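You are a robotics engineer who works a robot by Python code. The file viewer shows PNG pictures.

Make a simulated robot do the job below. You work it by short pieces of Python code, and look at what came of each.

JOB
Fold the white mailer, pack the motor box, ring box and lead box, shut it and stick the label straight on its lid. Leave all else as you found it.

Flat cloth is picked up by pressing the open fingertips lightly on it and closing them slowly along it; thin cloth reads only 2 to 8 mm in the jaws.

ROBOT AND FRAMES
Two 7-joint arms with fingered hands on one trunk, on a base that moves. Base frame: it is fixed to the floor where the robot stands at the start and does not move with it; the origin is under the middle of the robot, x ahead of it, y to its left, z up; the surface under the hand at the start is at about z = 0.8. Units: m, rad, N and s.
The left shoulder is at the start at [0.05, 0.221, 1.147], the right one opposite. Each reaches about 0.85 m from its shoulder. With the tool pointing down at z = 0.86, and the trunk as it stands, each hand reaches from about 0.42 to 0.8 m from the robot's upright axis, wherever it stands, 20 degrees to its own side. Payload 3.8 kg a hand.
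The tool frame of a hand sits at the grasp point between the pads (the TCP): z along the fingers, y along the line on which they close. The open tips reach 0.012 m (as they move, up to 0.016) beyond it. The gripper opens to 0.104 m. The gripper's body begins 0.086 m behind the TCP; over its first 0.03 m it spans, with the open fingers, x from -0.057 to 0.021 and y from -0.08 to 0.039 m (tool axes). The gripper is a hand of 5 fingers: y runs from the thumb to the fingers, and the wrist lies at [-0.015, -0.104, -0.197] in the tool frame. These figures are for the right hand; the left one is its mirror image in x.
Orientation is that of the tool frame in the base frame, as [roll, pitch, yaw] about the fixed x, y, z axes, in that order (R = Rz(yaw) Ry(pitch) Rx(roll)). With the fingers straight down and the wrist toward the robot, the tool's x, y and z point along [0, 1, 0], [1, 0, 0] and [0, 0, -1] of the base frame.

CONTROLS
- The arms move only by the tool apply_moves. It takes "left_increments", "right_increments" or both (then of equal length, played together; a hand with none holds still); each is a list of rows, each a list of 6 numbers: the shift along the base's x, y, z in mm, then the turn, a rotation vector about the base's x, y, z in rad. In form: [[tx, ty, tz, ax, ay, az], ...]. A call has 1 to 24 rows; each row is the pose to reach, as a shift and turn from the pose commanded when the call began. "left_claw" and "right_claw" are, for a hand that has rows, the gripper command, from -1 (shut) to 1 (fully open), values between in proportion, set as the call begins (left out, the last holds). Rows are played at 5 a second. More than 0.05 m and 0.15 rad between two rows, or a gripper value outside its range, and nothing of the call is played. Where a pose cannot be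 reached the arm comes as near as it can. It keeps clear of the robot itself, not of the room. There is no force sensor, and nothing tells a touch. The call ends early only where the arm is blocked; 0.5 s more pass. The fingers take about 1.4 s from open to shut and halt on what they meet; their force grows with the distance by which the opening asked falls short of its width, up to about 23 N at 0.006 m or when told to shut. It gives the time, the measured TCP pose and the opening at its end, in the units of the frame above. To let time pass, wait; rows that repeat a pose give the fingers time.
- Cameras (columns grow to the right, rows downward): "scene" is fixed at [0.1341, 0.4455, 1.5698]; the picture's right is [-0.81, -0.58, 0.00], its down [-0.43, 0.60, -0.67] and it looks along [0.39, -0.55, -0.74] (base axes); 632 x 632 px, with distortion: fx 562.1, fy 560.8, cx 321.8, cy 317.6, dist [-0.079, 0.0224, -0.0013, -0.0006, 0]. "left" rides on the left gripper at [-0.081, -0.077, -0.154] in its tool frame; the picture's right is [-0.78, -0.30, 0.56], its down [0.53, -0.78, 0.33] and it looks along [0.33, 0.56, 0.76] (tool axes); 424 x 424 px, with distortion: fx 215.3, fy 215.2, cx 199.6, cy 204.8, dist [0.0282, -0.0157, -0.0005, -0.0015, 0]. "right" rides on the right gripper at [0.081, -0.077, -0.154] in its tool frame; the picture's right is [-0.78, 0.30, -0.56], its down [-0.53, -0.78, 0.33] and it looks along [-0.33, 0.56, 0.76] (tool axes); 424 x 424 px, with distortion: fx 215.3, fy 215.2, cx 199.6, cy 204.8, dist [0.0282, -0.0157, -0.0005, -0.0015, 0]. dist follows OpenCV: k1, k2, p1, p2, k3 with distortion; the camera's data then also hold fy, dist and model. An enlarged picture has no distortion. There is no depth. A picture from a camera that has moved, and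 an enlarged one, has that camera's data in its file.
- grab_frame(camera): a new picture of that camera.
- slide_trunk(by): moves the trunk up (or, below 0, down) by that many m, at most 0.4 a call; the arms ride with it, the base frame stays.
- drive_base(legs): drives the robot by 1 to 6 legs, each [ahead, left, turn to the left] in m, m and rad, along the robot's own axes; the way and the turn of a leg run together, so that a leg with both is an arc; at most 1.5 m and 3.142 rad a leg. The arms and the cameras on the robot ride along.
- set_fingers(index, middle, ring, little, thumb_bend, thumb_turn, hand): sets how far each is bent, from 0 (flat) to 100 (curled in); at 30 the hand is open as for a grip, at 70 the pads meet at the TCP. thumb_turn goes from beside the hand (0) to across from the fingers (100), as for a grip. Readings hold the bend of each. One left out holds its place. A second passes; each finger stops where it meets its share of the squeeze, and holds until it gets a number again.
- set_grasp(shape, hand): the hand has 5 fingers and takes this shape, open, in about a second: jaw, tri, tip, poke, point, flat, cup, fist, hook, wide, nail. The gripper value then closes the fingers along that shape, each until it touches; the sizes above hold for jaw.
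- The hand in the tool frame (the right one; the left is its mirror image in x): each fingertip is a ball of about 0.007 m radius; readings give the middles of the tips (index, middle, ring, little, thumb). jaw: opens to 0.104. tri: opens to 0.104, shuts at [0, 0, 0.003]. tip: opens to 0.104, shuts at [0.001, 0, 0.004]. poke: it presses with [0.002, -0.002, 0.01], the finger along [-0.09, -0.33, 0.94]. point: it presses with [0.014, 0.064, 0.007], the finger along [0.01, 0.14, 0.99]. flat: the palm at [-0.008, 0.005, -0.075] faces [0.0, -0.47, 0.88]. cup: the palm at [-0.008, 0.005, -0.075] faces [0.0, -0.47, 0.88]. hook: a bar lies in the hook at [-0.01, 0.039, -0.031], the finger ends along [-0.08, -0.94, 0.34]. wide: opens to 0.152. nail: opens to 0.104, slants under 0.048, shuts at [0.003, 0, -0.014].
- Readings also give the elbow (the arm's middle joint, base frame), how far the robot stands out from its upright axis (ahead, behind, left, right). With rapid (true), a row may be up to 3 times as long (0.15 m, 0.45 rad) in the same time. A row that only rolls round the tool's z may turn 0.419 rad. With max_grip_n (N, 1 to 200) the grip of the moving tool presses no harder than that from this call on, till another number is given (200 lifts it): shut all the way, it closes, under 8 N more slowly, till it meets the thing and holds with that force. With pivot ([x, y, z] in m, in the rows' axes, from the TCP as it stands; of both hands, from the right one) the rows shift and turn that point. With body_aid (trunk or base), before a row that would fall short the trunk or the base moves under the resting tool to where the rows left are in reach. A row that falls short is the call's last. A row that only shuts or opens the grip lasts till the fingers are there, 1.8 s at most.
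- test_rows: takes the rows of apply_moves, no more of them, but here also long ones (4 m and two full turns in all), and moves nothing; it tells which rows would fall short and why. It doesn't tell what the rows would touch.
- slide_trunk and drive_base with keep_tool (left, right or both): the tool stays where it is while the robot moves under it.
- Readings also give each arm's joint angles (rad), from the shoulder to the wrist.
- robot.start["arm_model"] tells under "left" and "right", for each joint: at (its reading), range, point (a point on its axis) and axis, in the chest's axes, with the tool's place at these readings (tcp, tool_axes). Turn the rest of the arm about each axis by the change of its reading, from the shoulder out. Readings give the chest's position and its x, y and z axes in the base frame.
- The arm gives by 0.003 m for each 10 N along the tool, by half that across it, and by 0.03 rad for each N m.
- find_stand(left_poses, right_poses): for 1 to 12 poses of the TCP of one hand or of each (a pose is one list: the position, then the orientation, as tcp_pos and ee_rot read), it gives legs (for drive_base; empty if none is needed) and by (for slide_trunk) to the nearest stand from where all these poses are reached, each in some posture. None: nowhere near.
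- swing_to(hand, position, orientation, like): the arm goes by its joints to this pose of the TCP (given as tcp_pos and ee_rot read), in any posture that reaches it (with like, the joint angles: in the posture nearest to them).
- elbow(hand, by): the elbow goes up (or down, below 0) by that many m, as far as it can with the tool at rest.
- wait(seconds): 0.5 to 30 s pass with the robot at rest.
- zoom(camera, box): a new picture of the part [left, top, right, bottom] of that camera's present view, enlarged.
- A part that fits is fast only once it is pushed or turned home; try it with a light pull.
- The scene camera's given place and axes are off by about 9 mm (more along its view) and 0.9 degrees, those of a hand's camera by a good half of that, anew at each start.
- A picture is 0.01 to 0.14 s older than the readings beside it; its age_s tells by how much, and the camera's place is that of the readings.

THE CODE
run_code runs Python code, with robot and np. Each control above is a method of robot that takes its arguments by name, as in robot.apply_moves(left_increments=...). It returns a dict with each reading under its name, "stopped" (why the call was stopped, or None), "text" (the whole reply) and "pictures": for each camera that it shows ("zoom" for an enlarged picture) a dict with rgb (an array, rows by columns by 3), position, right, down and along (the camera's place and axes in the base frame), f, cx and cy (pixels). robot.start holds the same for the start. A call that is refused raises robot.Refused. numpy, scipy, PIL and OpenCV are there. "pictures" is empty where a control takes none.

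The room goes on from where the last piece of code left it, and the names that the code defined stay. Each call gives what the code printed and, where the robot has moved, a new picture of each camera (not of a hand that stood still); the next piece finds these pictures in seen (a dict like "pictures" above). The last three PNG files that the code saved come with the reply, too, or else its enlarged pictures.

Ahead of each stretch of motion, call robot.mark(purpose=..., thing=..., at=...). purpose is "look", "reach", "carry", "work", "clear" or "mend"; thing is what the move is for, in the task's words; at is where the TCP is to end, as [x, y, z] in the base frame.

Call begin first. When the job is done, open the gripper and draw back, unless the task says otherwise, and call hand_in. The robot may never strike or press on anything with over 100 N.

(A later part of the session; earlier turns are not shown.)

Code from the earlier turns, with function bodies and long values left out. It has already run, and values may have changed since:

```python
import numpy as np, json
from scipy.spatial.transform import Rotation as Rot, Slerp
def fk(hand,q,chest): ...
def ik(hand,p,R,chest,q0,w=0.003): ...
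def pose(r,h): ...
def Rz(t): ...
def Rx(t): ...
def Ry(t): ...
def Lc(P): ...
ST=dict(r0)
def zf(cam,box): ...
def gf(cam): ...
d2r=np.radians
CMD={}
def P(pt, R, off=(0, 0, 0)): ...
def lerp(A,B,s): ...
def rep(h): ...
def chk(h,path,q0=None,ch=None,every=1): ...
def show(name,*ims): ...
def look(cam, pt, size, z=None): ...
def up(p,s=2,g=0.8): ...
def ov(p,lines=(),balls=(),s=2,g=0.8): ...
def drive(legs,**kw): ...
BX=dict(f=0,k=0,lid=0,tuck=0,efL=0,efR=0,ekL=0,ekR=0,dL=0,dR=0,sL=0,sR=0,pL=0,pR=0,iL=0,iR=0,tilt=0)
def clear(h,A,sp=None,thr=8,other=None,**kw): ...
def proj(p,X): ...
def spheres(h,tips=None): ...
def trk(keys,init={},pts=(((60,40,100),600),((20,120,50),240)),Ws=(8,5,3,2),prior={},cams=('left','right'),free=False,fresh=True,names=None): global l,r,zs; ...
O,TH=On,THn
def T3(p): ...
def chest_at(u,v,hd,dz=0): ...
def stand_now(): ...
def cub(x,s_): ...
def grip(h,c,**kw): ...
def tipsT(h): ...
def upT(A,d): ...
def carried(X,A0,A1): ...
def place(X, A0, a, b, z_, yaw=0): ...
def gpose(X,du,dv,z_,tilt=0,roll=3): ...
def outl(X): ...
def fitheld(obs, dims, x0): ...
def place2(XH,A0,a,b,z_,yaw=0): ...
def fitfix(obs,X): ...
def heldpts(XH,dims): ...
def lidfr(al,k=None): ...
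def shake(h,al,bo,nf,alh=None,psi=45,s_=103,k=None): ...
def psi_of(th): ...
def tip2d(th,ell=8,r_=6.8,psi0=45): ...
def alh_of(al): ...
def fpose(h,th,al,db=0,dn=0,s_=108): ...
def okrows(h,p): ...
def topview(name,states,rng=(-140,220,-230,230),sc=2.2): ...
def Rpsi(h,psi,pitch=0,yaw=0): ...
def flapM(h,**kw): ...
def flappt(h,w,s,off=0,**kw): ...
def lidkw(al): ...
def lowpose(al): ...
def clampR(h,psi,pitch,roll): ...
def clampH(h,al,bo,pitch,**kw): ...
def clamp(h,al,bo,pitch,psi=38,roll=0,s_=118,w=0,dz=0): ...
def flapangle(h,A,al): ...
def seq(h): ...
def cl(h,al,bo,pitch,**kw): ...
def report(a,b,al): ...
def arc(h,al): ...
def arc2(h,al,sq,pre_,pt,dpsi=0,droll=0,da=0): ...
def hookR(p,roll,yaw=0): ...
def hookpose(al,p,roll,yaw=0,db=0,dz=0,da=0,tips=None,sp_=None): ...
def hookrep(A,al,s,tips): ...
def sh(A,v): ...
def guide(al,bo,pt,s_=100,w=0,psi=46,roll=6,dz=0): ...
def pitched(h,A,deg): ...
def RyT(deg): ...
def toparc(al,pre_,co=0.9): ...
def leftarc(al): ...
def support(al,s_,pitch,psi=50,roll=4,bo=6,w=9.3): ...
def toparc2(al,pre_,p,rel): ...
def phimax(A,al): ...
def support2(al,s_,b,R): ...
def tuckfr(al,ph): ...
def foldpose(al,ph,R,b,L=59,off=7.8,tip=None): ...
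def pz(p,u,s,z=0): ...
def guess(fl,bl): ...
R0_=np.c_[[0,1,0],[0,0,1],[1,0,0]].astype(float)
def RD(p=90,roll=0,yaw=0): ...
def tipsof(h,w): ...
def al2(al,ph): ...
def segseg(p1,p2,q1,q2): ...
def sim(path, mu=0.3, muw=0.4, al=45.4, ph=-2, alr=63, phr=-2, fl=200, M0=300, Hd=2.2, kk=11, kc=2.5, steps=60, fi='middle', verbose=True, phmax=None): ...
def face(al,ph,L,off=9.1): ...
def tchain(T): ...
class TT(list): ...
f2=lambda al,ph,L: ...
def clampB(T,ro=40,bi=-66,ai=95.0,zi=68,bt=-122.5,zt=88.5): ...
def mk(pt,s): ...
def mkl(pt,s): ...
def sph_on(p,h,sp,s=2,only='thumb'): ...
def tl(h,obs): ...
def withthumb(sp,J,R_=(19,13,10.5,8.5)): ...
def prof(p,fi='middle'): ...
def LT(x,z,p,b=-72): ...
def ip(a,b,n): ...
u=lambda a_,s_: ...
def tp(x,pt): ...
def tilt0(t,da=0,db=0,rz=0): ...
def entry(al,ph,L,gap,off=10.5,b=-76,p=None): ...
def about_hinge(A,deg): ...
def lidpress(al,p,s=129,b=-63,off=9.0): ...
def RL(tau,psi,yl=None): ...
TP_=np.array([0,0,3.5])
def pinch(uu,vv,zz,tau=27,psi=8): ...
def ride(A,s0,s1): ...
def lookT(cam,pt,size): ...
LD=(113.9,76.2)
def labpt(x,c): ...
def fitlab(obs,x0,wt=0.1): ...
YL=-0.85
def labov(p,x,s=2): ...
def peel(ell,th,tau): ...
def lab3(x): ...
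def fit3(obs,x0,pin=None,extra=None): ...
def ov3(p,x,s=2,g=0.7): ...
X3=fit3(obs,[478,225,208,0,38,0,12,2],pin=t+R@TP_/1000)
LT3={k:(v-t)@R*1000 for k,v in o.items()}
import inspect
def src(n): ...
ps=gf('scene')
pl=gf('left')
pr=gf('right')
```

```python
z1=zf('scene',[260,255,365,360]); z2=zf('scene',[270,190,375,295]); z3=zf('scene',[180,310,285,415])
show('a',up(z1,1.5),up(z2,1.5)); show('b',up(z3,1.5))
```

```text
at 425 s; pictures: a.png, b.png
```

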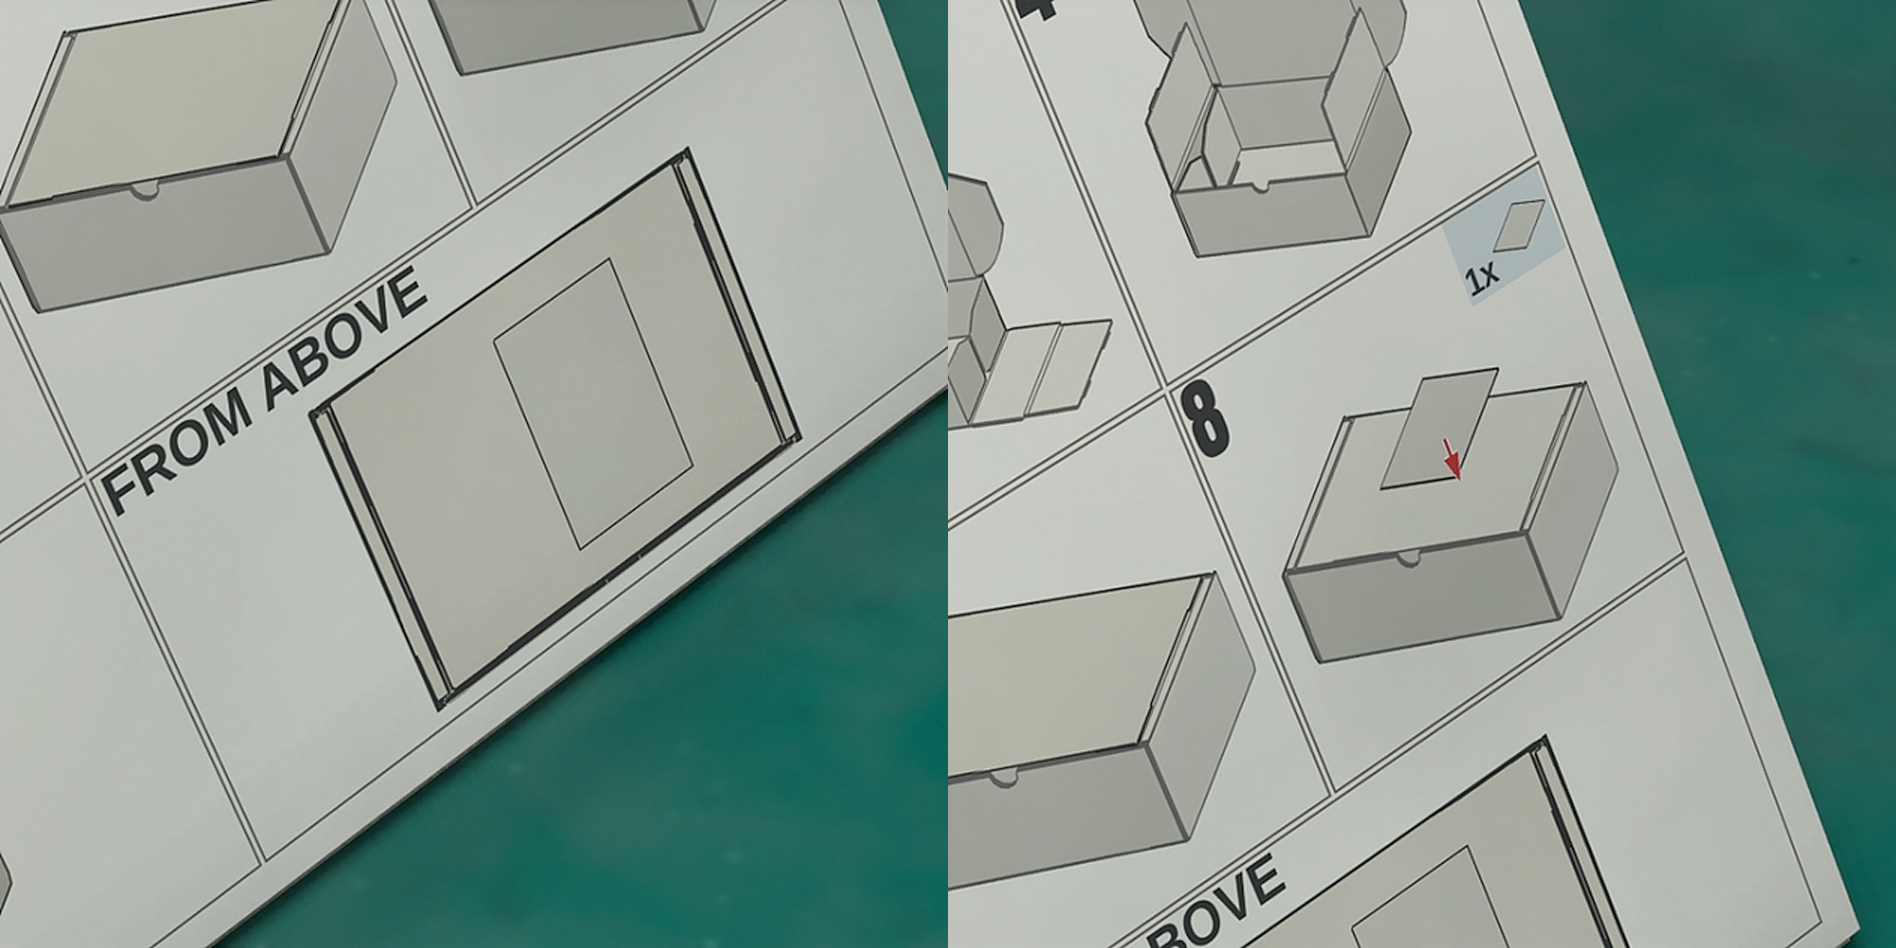

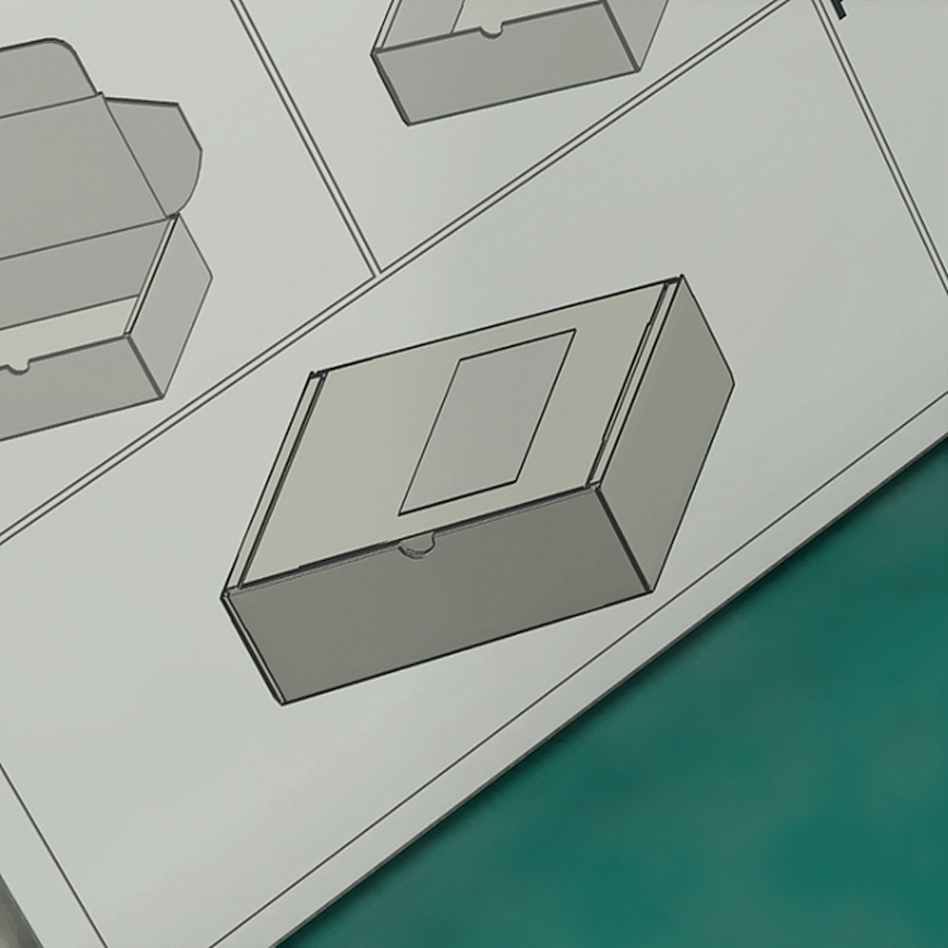

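```python
print('YL',YL,'stand',stand_now())
def frame1(LT):
    ex=LT['C1']-LT['C0'];ex/=np.linalg.norm(ex);ey=LT['L0']-LT['R0'];ey-=ex*(ex@ey);ey/=np.linalg.norm(ey);return np.c_[ex,ey,np.cross(ex,ey)]
def LP(c1,th,yaw=0,roll=0,LT=None):
    # left pose that puts hinge-1 centre of the label on local point c1, first strip pitched down by th
    LT=LT or LT3;R=Rz(TH+d2r(yaw))@Ry(d2r(th))@Rx(d2r(roll))@frame1(LT).T
    return P(c1,R,LT['C1'])
Hh,dl,nl=lidfr(-1.5);print(Hh,dl,nl)
def lidz(a,al=-1.5): H,d,n=lidfr(al);return H[2]+(H[0]-a)*np.tan(d2r(al))+1.45
print([lidz(a) for a in(63.5,25.5,-12.5,-50.5)])
s0=stand_now()
for back in(0.12,0.18):
    s1=(s0[0]-back*1000*np.cos(d2r(s0[2])),s0[1]-back*1000*np.sin(d2r(s0[2])),s0[2]);ch=chest_at(*s1)
    A0=ride(CMD['left'],s0,s1);print('back',back,'left',Lc(A0[0]).round(0),'right',Lc(ride(CMD['right'],s0,s1)[0]).round(0))
    A1=LP([16,-20.2,80+60+10],34);A2=LP([-11,-20.2,79+10],30)
    pth=[A0,lerp(A0,A1,.33),lerp(A0,A1,.66),A1,lerp(A1,A2,.5),A2]
    chk('left',pth,ch=ch)
print(clear('left',A2,thr=15))
print(ST['left_fingertips'],ST['right_fingertips'])
print([ (j['range']) for j in robot.start['arm_model']['left']['joints']] if 'joints' in robot.start['arm_model']['left'] else robot.start['arm_model']['left'].keys())
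```

```text
YL -0.85 stand (np.float64(-235.6475648041331), np.float64(111.39114062544498), np.float64(3.562046460022602))
[84.985  0.    78.678] [-1.     0.    -0.026] [ 0.026  0.    -1.   ]
[np.float64(79.56559120649894), np.float64(78.57052618686984), np.float64(77.57546116724073), np.float64(76.58039614761164)]
back 0.12 left [114. 226. 202.] right [110. -96. 141.]
0 [ 1.46  0.38 -1.64  1.41 -0.42 -1.27  1.66] e0.0 elb [-345.  319.  276.] wr [-87. 127. 207.]
1 [ 1.42  0.33 -1.67  1.57 -0.45 -1.42  1.63] e0.0 elb [-341.  306.  263.] wr [-133.   60.  195.]
2 [ 1.38  0.23 -1.7   1.66 -0.5  -1.54  1.6 ] e0.0 elb [-331.  278.  248.] wr [-178.   -6.  183.]
3 [ 1.33  0.08 -1.75  1.68 -0.54 -1.65  1.58] e0.0 elb [-320.  234.  232.] wr [-223.  -74.  170.]
4 [ 1.27  0.07 -1.82  1.65 -0.63 -1.68  1.65] e0.0 elb [-327.  231.  216.] wr [-237.  -74.  131.]
5 [ 1.22  0.06 -1.89  1.61 -0.7  -1.72  1.72] e0.0 elb [-334.  226.  200.] wr [-251.  -74.   92.]
back 0.18 left [ 57. 207. 202.] right [  53. -116.  141.]
0 [ 1.46  0.38 -1.64  1.41 -0.42 -1.27  1.66] e0.0 elb [-402.  299.  276.] wr [-144.  107.  207.]
1 [ 1.43  0.3  -1.66  1.49 -0.45 -1.36  1.65] e0.0 elb [-393.  280.  265.] wr [-171.   47.  195.]
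2 [ 1.4   0.2  -1.69  1.52 -0.48 -1.43  1.64] e0.0 elb [-382.  251.  253.] wr [-197.  -13.  183.]
3 [ 1.36  0.06 -1.72  1.5  -0.51 -1.48  1.64] e0.0 elb [-372.  211.  240.] wr [-223.  -74.  170.]
4 [ 1.3   0.05 -1.78  1.48 -0.59 -1.52  1.71] e0.0 elb [-379.  208.  224.] wr [-237.  -74.  131.]
5 [ 1.25  0.04 -1.84  1.43 -0.67 -1.56  1.79] e0.0 elb [-386.  203.  208.] wr [-251.  -74.   92.]
['f:thumb1 7', 'lid:thumb2 7', 'tuck:thumb1 11']
[[-0.0097, 0.004, 0.0031], [0.0072, 0.006, 0.0031], [0.0249, -0.0044, -0.0662], [0.0373, -0.0063, -0.0712], [-0.0002, -0.0046, 0.0027]] [[0.0055, 0.0518, 0.0036], [-0.0113, 0.0467, 0.0039], [-0.0276, 0.0417, -0.0004], [-0.0435, 0.0512, -0.016], [-0.0037, -0.0767, -0.0065]]
dict_keys(['at', 'range', 'point', 'axis', 'slides', 'tcp', 'tool_axes'])
at 425 s; pictures: none, as the robot has not moved
```

```python
print(robot.start['arm_model']['left']['range']); print(robot.start['arm_model']['right']['range'])
SL=spheres('left');SR=spheres('right')
for n,c,r_ in zip(*SR): print(n,np.round(c),r_,end='; ')
print()
TR=np.array(ST['right_fingertips'])*1000
def mind(Ar,Al,SRr=None,SLl=None):
    n1,C1,r1=SRr or SR;n2,C2,r2=SLl or SL
    X=C1+0;X=C1/1000@Ar[1].T+Ar[0];Y=C2/1000@Al[1].T+Al[0]
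    D=np.linalg.norm(X[:,None]-Y[None],axis=2)*1000-r1[:,None]-r2[None];i,j=np.unravel_index(D.argmin(),D.shape);return round(D[i,j]),n1[i],n2[j]
s1=(s0[0]-180*np.cos(d2r(s0[2])),s0[1]-180*np.sin(d2r(s0[2])),s0[2]);ch=chest_at(*s1)
Ar0=ride(CMD['right'],s0,s1)
print(Rot.from_matrix(Rz(-TH)@Ar0[1]@R0_.T).as_rotvec())
for yaw in(0,30,45,60,75,90):
  for p in(90,70,55):
    R=Rz(TH+d2r(yaw))@Ry(d2r(p))@R0_
    A=P([45,-20,86.5],R,TR[:3].mean(0))
    q=np.array(ST['right_joint angles'])
    for s_ in(.25,.5,.75,1):
        B=lerp(Ar0,A,s_);q,e=ik('right',B[0],B[1],ch,q)
    tips=Lc(TR/1000@R.T+A[0])
    print(yaw,p,mind(A,A2),q.round(2),'e%.1f'%(e*1000),tips[:,2].round(0),Lc(fk('right',q,ch)[2][3]).round(0))
```

```text
[[-1.15192, 2.96706], [-0.40143, 2.56563], [-2.56563, 2.56563], [0.03491, 2.51327], [-2.86234, 2.86234], [-2.00713, 2.00713], [-3.00197, 3.00197]]
[[-1.15192, 2.96706], [-0.40143, 2.56563], [-2.56563, 2.56563], [0.03491, 2.51327], [-2.86234, 2.86234], [-2.00713, 2.00713], [-3.00197, 3.00197]]
index0 [ 12.  30. -75.] 10.0; index0 [ 11.  35. -66.] 9.75; index0 [ 10.  39. -56.] 9.5; index0 [ 10.  44. -47.] 9.25; index1 [  9.  48. -37.] 9.0; index1 [  8.  49. -31.] 8.8; index1 [  8.  50. -26.] 8.6; index1 [  7.  51. -20.] 8.399999999999999; index2 [  7.  52. -14.] 8.2; index2 [ 6. 52. -9.] 8.049999999999999; index2 [ 6. 52. -5.] 7.8999999999999995; index2 [ 6. 52. -1.] 7.749999999999999; indexT [ 6. 52.  4.] 7.6; middle0 [ -7.  32. -79.] 10.0; middle0 [ -8.  37. -69.] 9.75; middle0 [ -8.  43. -59.] 9.5; middle0 [ -9.  48. -49.] 9.25; middle1 [ -9.  53. -39.] 9.0; middle1 [-10.  53. -33.] 8.8; middle1 [-10.  53. -26.] 8.6; middle1 [-10.  53. -19.] 8.399999999999999; middle2 [-11.  53. -12.] 8.2; middle2 [-11.  51.  -8.] 8.049999999999999; middle2 [-11.  50.  -4.]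 7.8999999999999995; middle2 [-11.  48.  -0.] 7.749999999999999; middleT [-11.  47.   4.] 7.6; ring0 [-26.  27. -81.] 10.0; ring0 [-26.  32. -71.] 9.75; ring0 [-26.  37. -62.] 9.5; ring0 [-27.  42. -52.] 9.25; ring1 [-27.  47. -43.] 9.0; ring1 [-27.  47. -36.] 8.8; ring1 [-27.  47. -30.] 8.6; ring1 [-27.  47. -23.] 8.399999999999999; ring2 [-27.  47. -17.] 8.2; ring2 [-27.  46. -13.] 8.049999999999999; ring2 [-27.  44.  -9.] 7.8999999999999995; ring2 [-28.  43.  -5.] 7.749999999999999; ringT [-28.  42.  -0.] 7.6; little0 [-44.  20. -83.] 10.0; little0 [-44.  24. -75.] 9.75; little0 [-44.  28. -67.] 9.5; little0 [-44.  31. -59.] 9.25; little1 [-44.  35. -50.] 9.0; little1 [-44.  37. -46.] 8.8; little1 [-44.  40. -41.] 8.6; little1 [-44.  42. -36.] 8.399999999999999; little2 [-44.  44. -31.] 8.2; little2 [-44.  46. -27.] 8.049999999999999; little2 [-44.  48. -24.] 7.8999999999999995; little2 [-44.  49. -20.] 7.749999999999999; littleT [-44.  51. -16.] 7.6; thumb0 [  4. -27. -98.] 16.0; thumb0 [  3. -34. -88.] 17.0; thumb0 [  2. -42. -78.] 16.5; thumb0 [  1. -49. -69.] 14.5; thumb1 [  0. -56. -59.] 12.0; thumb1 [ -0. -60. -52.] 11.375; thumb1 [ -1. -64. -44.] 10.75; thumb1 [ -1. -68. -37.] 10.125; thumb2 [ -2. -72. -30.] 9.5; thumb2 [ -2. -73. -24.] 9.25; thumb2 [ -3. -74. -18.] 9.0; thumb2 [ -3. -75. -12.] 8.75; thumbT [ -4. -77.  -6.] 8.5; palm [ 11.  19. -82.] 13.6; palm [  9.   6. -90.] 14.28; palm [  8.  -7. -98.] 14.96; palm [   6.  -20. -106.] 15.64; palm [   5.  -32. -114.] 16.32; palm [   3.  -45. -122.] 17.0; palm [ -8.  20. -85.] 13.6; palm [ -8.   7. -93.] 14.28; palm [  -9.   -6. -100.] 14.96; palm [ -10.  -19. -107.] 15.64; palm [ -10.  -32. -115.] 16.32; palm [ -11.  -45. -122.] 17.0; palm [-26.  16. -87.] 13.6; palm [-26.   4. -94.] 14.28; palm [ -26.   -8.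 -101.] 14.96; palm [ -26.  -21. -108.] 15.64; palm [ -26.  -33. -115.] 16.32; palm [ -25.  -45. -122.] 17.0; palm [-43.  10. -89.] 13.6; palm [-42.  -1. -95.] 14.28; palm [ -41.  -12. -102.] 14.96; palm [ -40.  -23. -109.] 15.64; palm [ -39.  -34. -115.] 16.32; palm [ -38.  -45. -122.] 17.0; wrist [ -15.  -64. -143.] 40.0; wrist [ -15.  -74. -156.] 40.0; wrist [ -15.  -84. -170.] 40.0; wrist [ -15.  -94. -184.] 40.0; wrist [ -15. -104. -197.] 52.0; cam [  20.  -75. -165.] 12.0; cam [  36.  -77. -165.] 12.0; cam [  52.  -80. -164.] 12.0; cam [  69.  -82. -164.] 12.0; cam [  85.  -84. -164.] 22.0; 
[0.24  1.731 0.71 ]
0 90 (-16, 'thumb1', 'ring1') [-1.1   2.52  1.    1.75  1.06 -1.02  1.66] e26.5 [ 85.  85.  89. 105.  95.] [-216. -349.  413.]
0 70 (-26, 'wrist', 'ring0') [-1.1   2.52  0.88  1.91  0.56 -1.1   2.03] e36.9 [ 87.  85.  87. 105.  53.] [-215. -351.  409.]
0 55 (-48, 'wrist', 'palm') [-1.1   2.52  0.76  1.97  0.26 -1.18  2.22] e57.3 [ 88.  85.  86. 104.  23.] [-215. -352.  407.]
30 90 (-4, 'thumb1', 'index0') [-0.83  2.52  0.46  1.66 -0.56  0.13  2.95] e65.8 [ 85.  85.  89. 105.  95.] [-237. -366.  462.]
30 70 (-11, 'thumb0', 'index0') [-0.96  2.51  0.6   1.9   0.24 -0.64  2.05] e0.0 [ 87.  85.  87. 105.  53.] [-226. -361.  437.]
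30 55 (-16, 'cam', 'wrist') [-1.08  2.52  0.56  1.91 -0.25 -0.91  2.4 ] e0.0 [ 88.  85.  86. 104.  23.] [-216. -357.  407.]
45 90 (20, 'thumb0', 'index0') [-0.88  2.52  0.56  1.59 -0.78  0.29  2.95] e30.4 [ 85.  85.  89. 105.  95.] [-233. -362.  454.]
45 70 (16, 'thumb0', 'index0') [-0.88  2.51  0.44  1.82 -0.3  -0.33  2.44] e0.0 [ 87.  85.  87. 105.  53.] [-233. -367.  452.]
45 55 (-1, 'cam', 'wrist') [-1.1   2.35  0.58  1.83 -0.71 -0.59  2.58] e0.1 [ 88.  85.  86. 104.  23.] [-229. -401.  393.]
60 90 (42, 'thumb0', 'index0') [-0.93  2.52  0.63  1.53 -0.81  0.39  2.78] e0.1 [ 85.  85.  89. 105.  95.] [-228. -359.  445.]
60 70 (30, 'palm', 'index1') [-1.1   2.26  0.77  1.67 -0.18  0.06  1.89] e0.5 [ 87.  85.  87. 105.  53.] [-239. -420.  392.]
60 55 (24, 'index0', 'index2') [-1.1   2.34  0.54  1.65  1.62  0.48  0.14] e0.1 [ 88.  85.  86. 104.  23.] [-230. -404.  392.]
75 90 (42, 'index1', 'indexT') [-1.01  2.52  0.7   1.35 -0.47  0.59  2.19] e0.0 [ 85.  85.  89. 105.  95.] [-221. -356.  426.]
75 70 (36, 'index1', 'indexT') [-1.1   2.37  0.68  1.43  0.26  0.46  1.38] e0.2 [ 87.  85.  87. 105.  53.] [-227. -395.  396.]
75 55 (33, 'index1', 'indexT') [-1.1   2.52  0.37  1.38  1.17  0.79  0.65] e0.4 [ 88.  85.  86. 104.  23.] [-216. -361.  399.]
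90 90 (39, 'index1', 'indexT') [-1.1   2.52  0.79  1.2  -0.4   0.8   1.87] e9.4 [ 85.  85.  89. 105.  95.] [-215. -352.  407.]
90 70 (37, 'index1', 'indexT') [-1.1   2.52  0.54  1.2   0.4   0.8   1.21] e10.7 [ 87.  85.  87. 105.  53.] [-215. -357.  402.]
90 55 (36, 'index1', 'indexT') [-1.1   2.52  0.39  1.27  0.86  0.91  0.83] e29.0 [ 88.  85.  86. 104.  23.] [-216. -360.  399.]
at 425 s; pictures: none, as the robot has not moved
```

```python
print(ST['right_joint angles'])
def RP(pt,yaw=65,p=88,roll=0):
    R=Rz(TH+d2r(yaw))@Ry(d2r(p))@Rz(d2r(roll))@R0_
    return P(pt,R,TR[:3].mean(0))
for back in(0.10,0.14,0.18):
    s1=(s0[0]-back*1000*np.cos(d2r(s0[2])),s0[1]-back*1000*np.sin(d2r(s0[2])),s0[2]);ch=chest_at(*s1);Ar0=ride(CMD['right'],s0,s1)
    for yaw,p,roll in((50,88,0),(65,88,0),(50,88,8),(65,88,8),(65,88,-8)):
        q=np.array(ST['right_joint angles']);B0=Ar0;out=[]
        for pt in([45,-20,86.5],[-31,-20,85]):
            A=RP(pt,yaw,p,roll)
            for s_ in(.2,.4,.6,.8,1):
                B=lerp(B0,A,s_);q,e=ik('right',B[0],B[1],ch,q)
            B0=A;out+=[q.round(2),'e%.1f'%(e*1000)]
        A=RP([45,-20,86.5],yaw,p,roll)
        print(back,yaw,p,roll,mind(A,A2),*out,Lc(TR/1000@A[1].T+A[0])[:,2].round(0))
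```

```text
[-0.775, 2.471, 0.33, 1.421, 0.08, 0.471, 2.843]
0.1 50 88 0 (27, 'thumb0', 'index0') [-0.63  2.52  0.3   1.94 -0.76  0.07  2.95] e21.4 [-0.55  2.46  0.36  2.27  0.71 -0.35  1.51] e0.0 [ 85.  85.  89. 105.  91.]
0.1 65 88 0 (43, 'index1', 'middleT') [-0.66  2.51  0.33  1.87 -0.35  0.18  2.32] e0.0 [-0.51  2.52  0.23  2.16 -0.94  0.02  2.95] e3.7 [ 85.  85.  89. 105.  91.]
0.1 50 88 8 (37, 'thumb0', 'index0') [-0.64  2.52  0.32  1.92 -0.68  0.1   2.95] e0.7 [-0.51  2.51  0.25  2.21  0.51 -0.13  1.79] e0.0 [ 88.  85.  87. 100.  92.]
0.1 65 88 8 (47, 'index1', 'indexT') [-0.74  2.42  0.42  1.77 -0.29  0.35  2.28] e0.0 [-0.56  2.43  0.28  2.08 -0.31  0.16  2.33] e0.0 [ 88.  85.  87. 100.  92.]
0.1 65 88 -8 (34, 'palm', 'middle1') [-0.64  2.52  0.33  1.94 -1.05  0.1   2.95] e7.3 [-0.52  2.52  0.28  2.25  0.5  -0.22  1.45] e1.1 [ 83.  85.  91. 109.  90.]
0.14 50 88 0 (27, 'thumb0', 'index0') [-0.74  2.52  0.42  1.78 -0.79  0.16  2.95] e18.7 [-0.59  2.52  0.28  2.05 -0.75  0.01  2.95] e32.2 [ 85.  85.  89. 105.  91.]
0.14 65 88 0 (43, 'index1', 'middleT') [-0.78  2.52  0.44  1.69 -0.41  0.28  2.37] e0.0 [-0.62  2.52  0.33  2.01 -0.83  0.1   2.84] e0.3 [ 85.  85.  89. 105.  91.]
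0.14 50 88 8 (37, 'thumb0', 'index0') [-0.76  2.52  0.43  1.75 -0.65  0.2   2.9 ] e0.2 [-0.6   2.52  0.3   2.03 -0.67  0.03  2.95] e10.9 [ 88.  85.  87. 100.  92.]
0.14 65 88 8 (47, 'index1', 'indexT') [-0.85  2.48  0.5   1.59 -0.25  0.44  2.24] e0.0 [-0.67  2.46  0.37  1.92 -0.27  0.24  2.31] e0.0 [ 88.  85.  87. 100.  92.]
0.14 65 88 -8 (34, 'palm', 'middle1') [-0.75  2.52  0.45  1.78 -1.07  0.18  2.95] e1.8 [-0.6   2.52  0.31  2.03 -1.03  0.07  2.95] e19.6 [ 83.  85.  91. 109.  90.]
0.18 50 88 0 (27, 'thumb0', 'index0') [-0.88  2.52  0.56  1.6  -0.84  0.27  2.95] e16.3 [-0.7   2.52  0.38  1.89 -0.77  0.1   2.95] e29.4 [ 85.  85.  89. 105.  91.]
0.18 65 88 0 (43, 'index1', 'middleT') [-0.93  2.52  0.6   1.5  -0.54  0.39  2.44] e0.0 [-0.73  2.52  0.43  1.84 -0.7   0.19  2.69] e0.1 [ 85.  85.  89. 105.  91.]
0.18 50 88 8 (37, 'thumb0', 'index0') [-0.9   2.52  0.58  1.56 -0.69  0.31  2.89] e0.1 [-0.71  2.52  0.4   1.88 -0.68  0.12  2.95] e9.0 [ 88.  85.  87. 100.  92.]
0.18 65 88 8 (47, 'index1', 'indexT') [-0.99  2.52  0.64  1.38 -0.31  0.54  2.28] e0.0 [-0.79  2.47  0.49  1.75 -0.36  0.33  2.38] e0.0 [ 88.  85.  87. 100.  92.]
0.18 65 88 -8 (34, 'palm', 'middle1') [-0.89  2.52  0.59  1.6  -1.    0.28  2.83] e0.1 [-0.71  2.52  0.42  1.88 -1.05  0.14  2.95] e14.2 [ 83.  85.  91. 109.  90.]
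at 425 s; pictures: none, as the robot has not moved
```

```python
s1=(s0[0]-150*np.cos(d2r(s0[2])),s0[1]-150*np.sin(d2r(s0[2])),s0[2])
robot.mark(purpose='carry',thing='label',at=[float(x) for x in ride(CMD['left'],s0,s1)[0]])
drive([[-0.15,0,0]])
print(stand_now());rep('left');rep('right')
res=trk(['lid'],pts=(((0,0,60),380),((60,200,180),260)))
print(res)
```

```text
['clock: 427.2', 'trunk travel left (down, up): [-0.225, 0.232]', 'robot x, y, heading: [-0.2134, -0.2805, -0.148]', 'stands out: [0.746, 0.39, 0.371, 0.466]', 'chest position: [-0.2, -0.2846, 1.1517]', 'chest axes: [[0.9782, -0.1513, -0.1424], [0.1529, 0.9882, 0.0001], [0.1407, -0.0218, 0.9898]]']
(np.float64(-386.04398225627403), np.float64(106.15495713349286), np.float64(3.733933798561849))
left tcp [ 85.5 219.  201.6] err [-0.2  0.2 -0.1] rot [6. 5. 3.] w 0.0002 bend [70.0, 70.0, 100.0, 100.0, 70.0, 100.0] q [1.466, 0.387, -1.639, 1.417, -0.417, -1.274, 1.656]
right tcp [  82.4 -105.3  138.6] err [-0.  -0.4 -2. ] rot [-6. -4. -3.] w 0.1151 bend [35.0, 39.0, 44.0, 36.0, 1.0, 98.0] q [-0.775, 2.471, 0.33, 1.421, 0.08, 0.471, 2.843]
{'da': -0.0, 'db': 0.1, 'dz': 0.0, 'rx': 0.0, 'ry': -0.0, 'rz': -0.0, 'lid': 97.5} off [ 0.   0.  -0.   0.6  1.3  1.8] n 77 med 0.17 inl 1.00
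{'da': -0.0, 'db': 0.1, 'dz': 0.0, 'rx': 0.0, 'ry': -0.0, 'rz': -0.0, 'lid': 97.5}
at 427 s; pictures: scene, right, left, a.png, b.png
```

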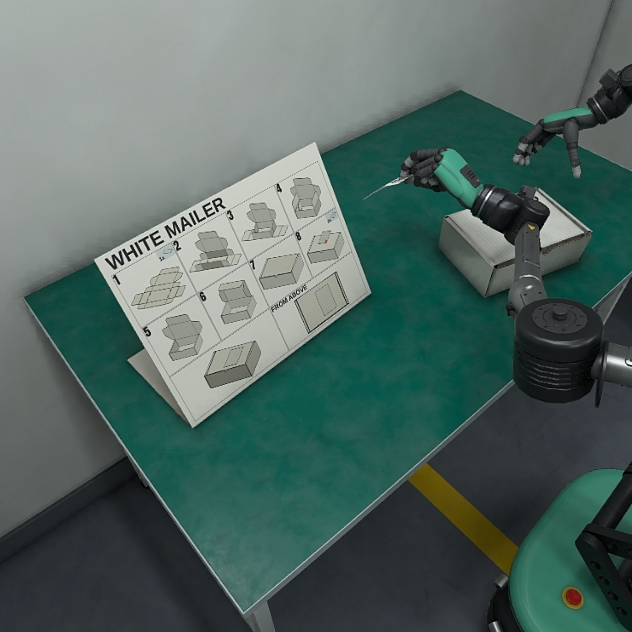

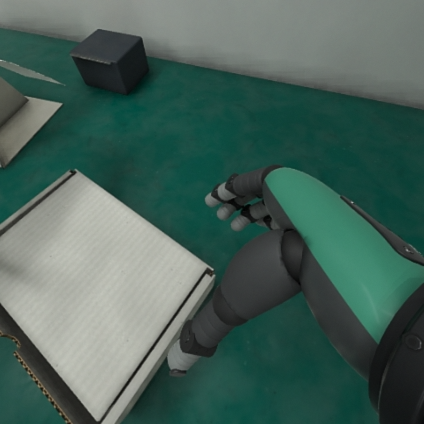

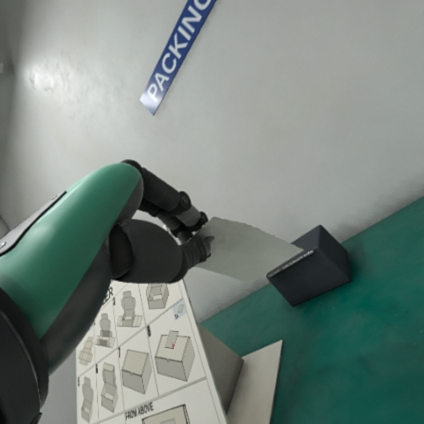

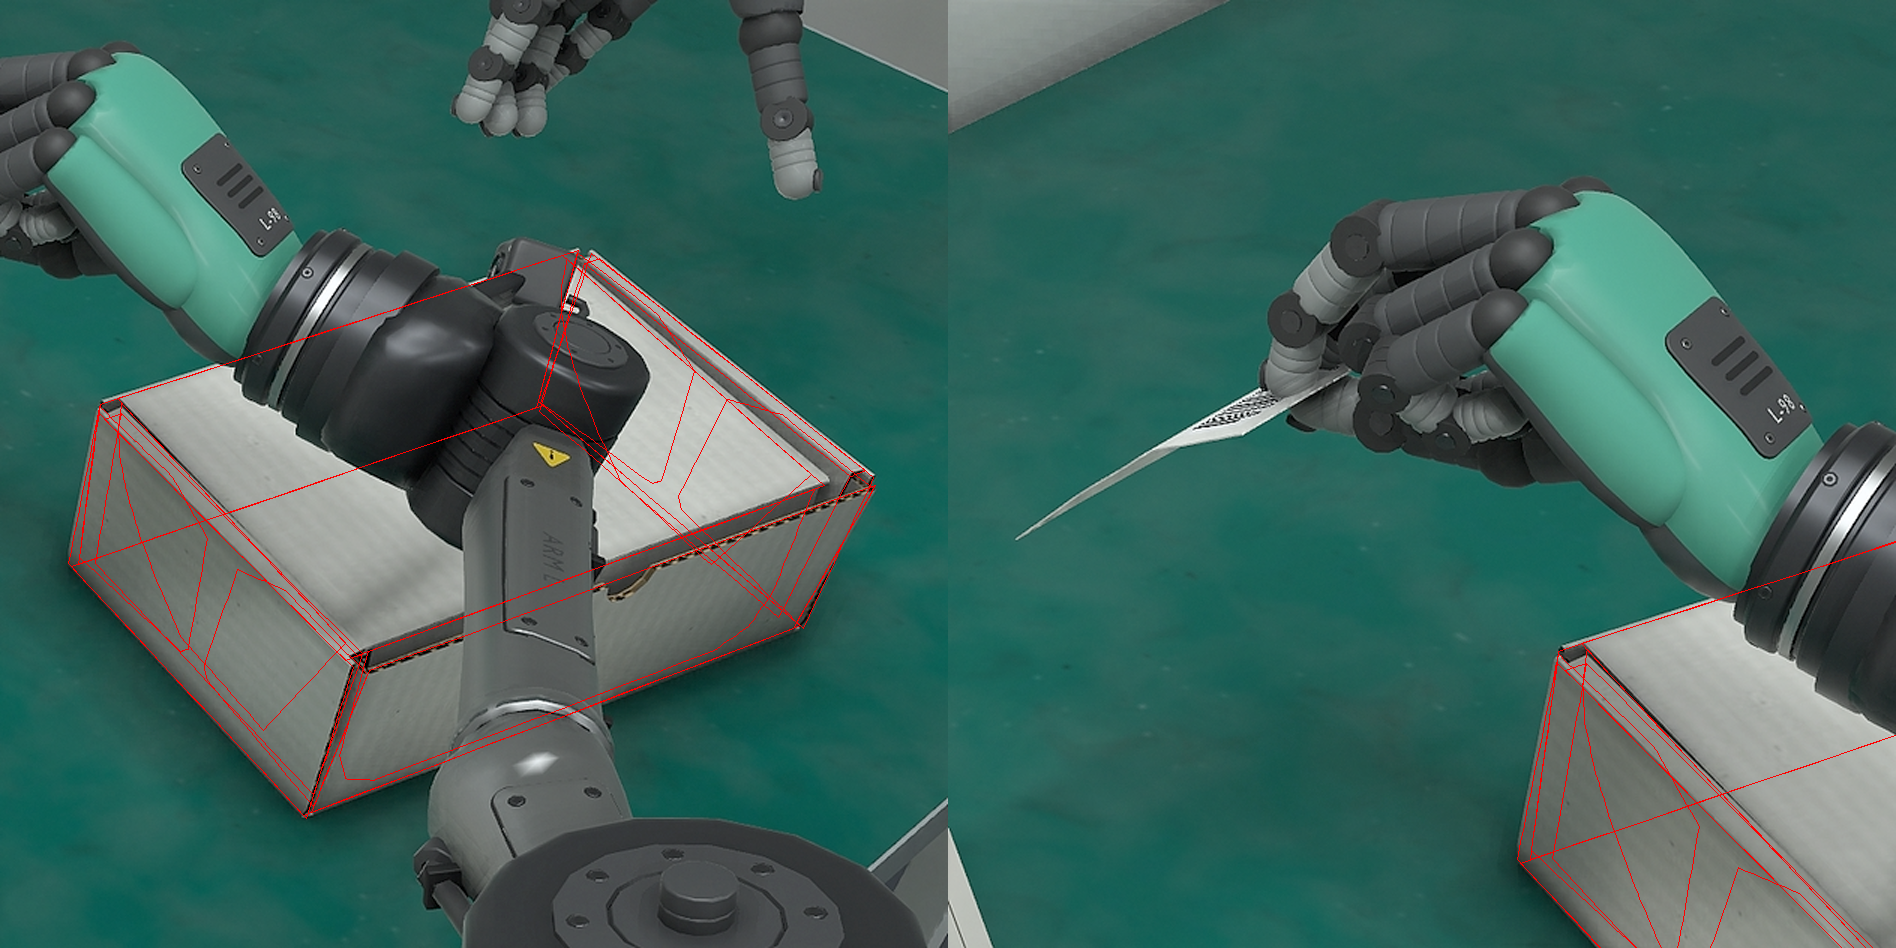

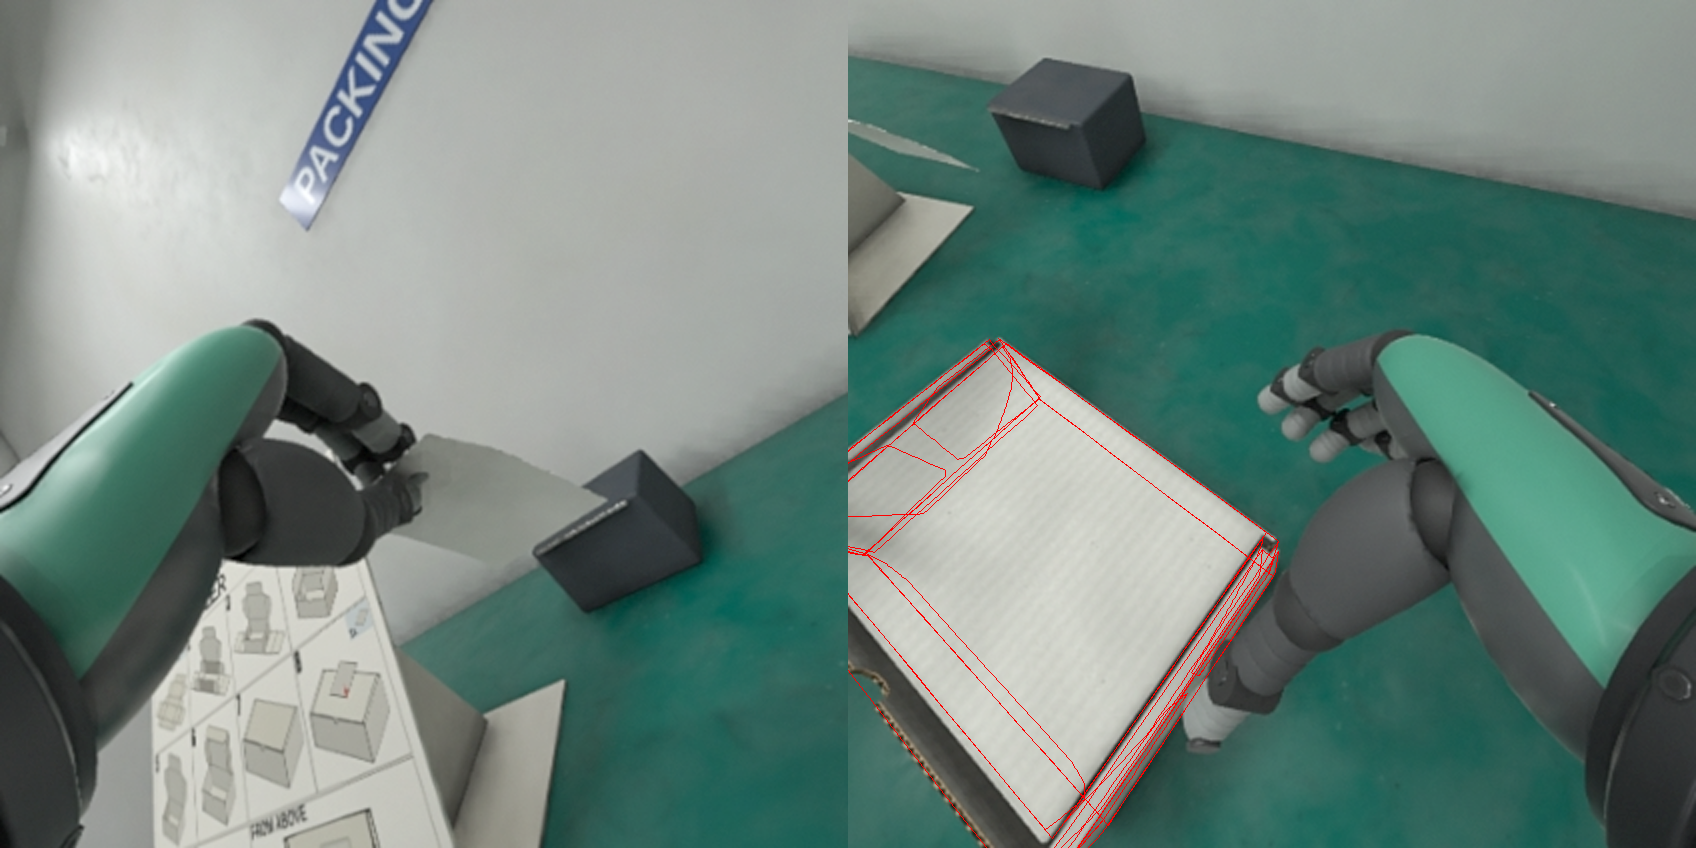

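```python
t_,R_=pose(ST,'left')
Xw={k:t_+R_@v/1000 for k,v in LT3.items()}
def ovw(p,Xw,s=1.5,g=0.7):
    return ov(p,[[Lc(Xw[k]) for k in('L0','L1','L2','L3','R3','R2','R1','R0','L0')]],s=s,g=g)
c=Lc((Xw['C1']+Xw['C2'])/2)
zl=look('left',c,150);zr=look('right',Lc(Xw['C3']),170);zsn=look('scene',c,150)
print(zl['rgb'].shape,zr['rgb'].shape,zsn['rgb'].shape)
show('a',ovw(zl,Xw,2,1.0),ovw(zr,Xw,2));show('b',ovw(zsn,Xw,1.5))
show('c',up(zl,2,1.2),up(zr,2))
```

```text
(424, 424, 3) (424, 424, 3) (632, 632, 3)
at 427 s; pictures: a.png, b.png, c.png
```

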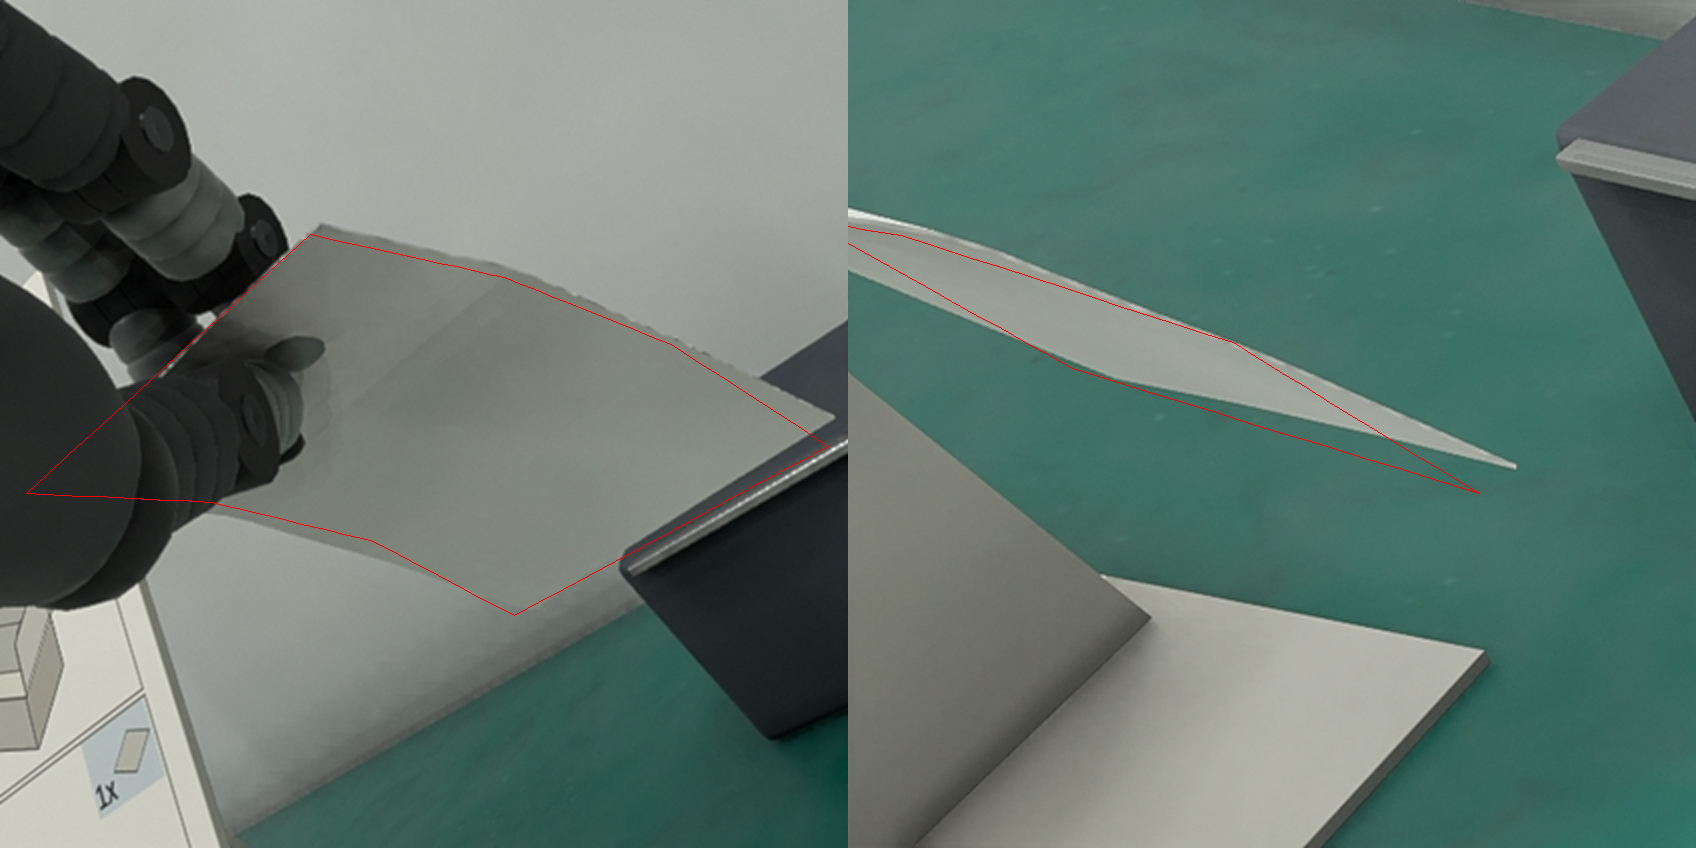

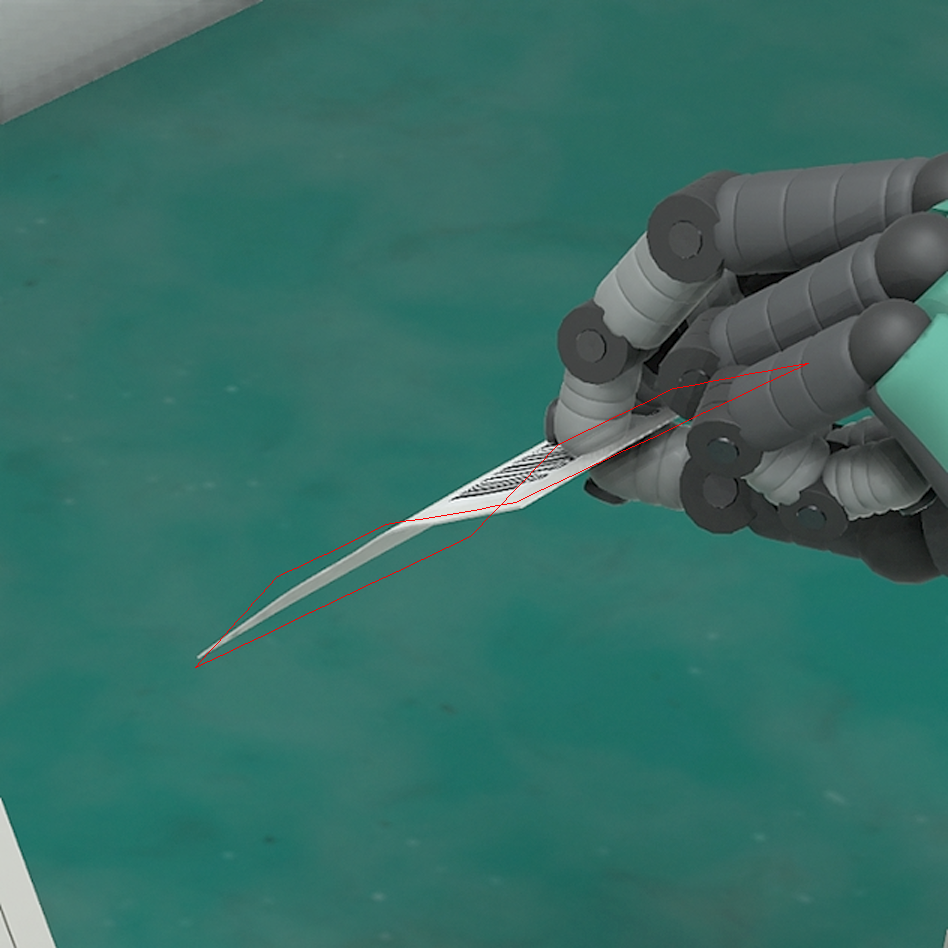

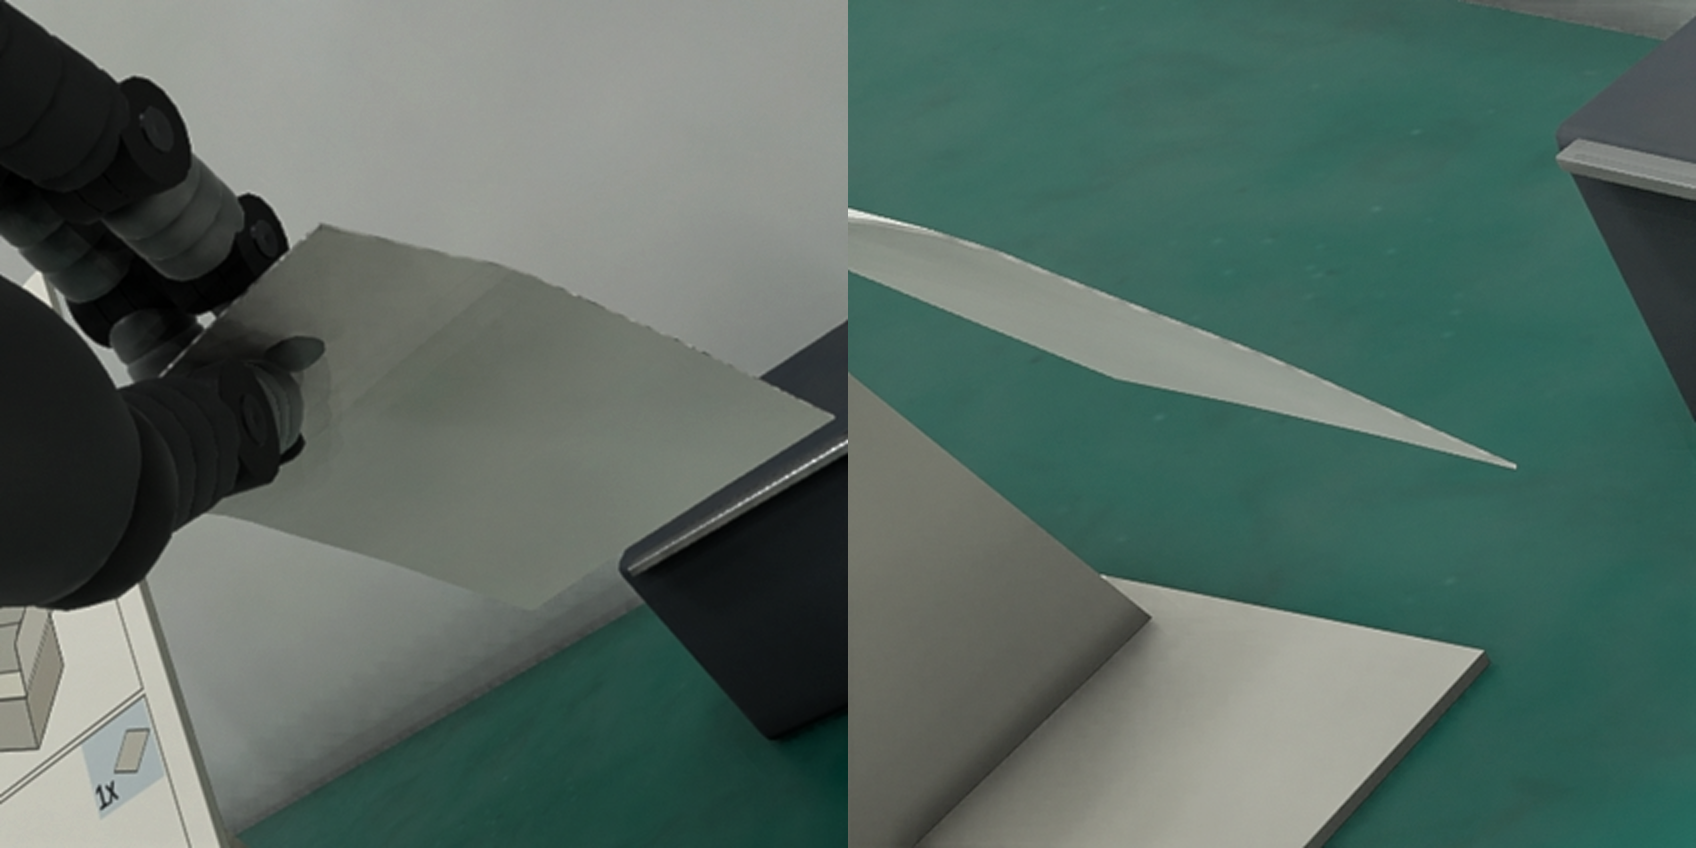

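```python
for k in('L0','L1','L2','L3','R0','R1','R2','R3'): print(k,((proj(zsn,Xw[k])[0]+.5)*1.5-.5).round(0),((proj(zl,Xw[k])[0]+.5)*2-.5).round(0))
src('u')
x0=np.r_[T3(Xw['C0']),-1,34,2,15,2]
uu=lambda x,y,s:((x+.5)/s-.5,(y+.5)/s-.5)
obs=[(zl,uu(321,224,2),'L0'),(zl,uu(497,264,2),'L1'),(zl,uu(835,416,2),'L3'),(zl,uu(534,611,2),'R3'),(zr,uu(669,467,2),'R3'),(zr,uu(269,379,2),'L3')]
pinp=t_+R_@np.array([0,0,3.1])/1000
X3b=fit3(obs,x0,pin=pinp)
o=lab3(X3b)
show('a',ovw(zl,o,2,1.0),ovw(zr,o,2));show('b',ovw(zsn,o,1.5))
print({k:((v-t_)@R_*1000).round(1) for k,v in o.items()})
```

```text
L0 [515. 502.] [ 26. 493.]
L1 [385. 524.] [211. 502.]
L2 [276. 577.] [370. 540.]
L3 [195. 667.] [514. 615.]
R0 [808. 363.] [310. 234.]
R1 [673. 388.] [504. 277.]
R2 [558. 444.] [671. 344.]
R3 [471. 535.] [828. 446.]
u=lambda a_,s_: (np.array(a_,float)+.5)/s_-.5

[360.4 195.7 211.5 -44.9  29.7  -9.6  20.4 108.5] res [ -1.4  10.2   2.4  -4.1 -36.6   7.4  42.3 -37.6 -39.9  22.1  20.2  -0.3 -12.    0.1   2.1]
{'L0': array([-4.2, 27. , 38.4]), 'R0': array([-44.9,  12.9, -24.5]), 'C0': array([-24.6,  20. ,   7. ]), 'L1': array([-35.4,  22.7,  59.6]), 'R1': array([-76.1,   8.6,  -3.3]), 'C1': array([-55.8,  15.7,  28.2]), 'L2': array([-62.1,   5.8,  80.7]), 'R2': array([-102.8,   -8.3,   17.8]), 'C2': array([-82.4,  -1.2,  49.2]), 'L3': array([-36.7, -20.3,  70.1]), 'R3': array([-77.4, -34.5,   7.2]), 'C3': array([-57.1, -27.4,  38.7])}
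at 427 s; pictures: a.png, b.png
```

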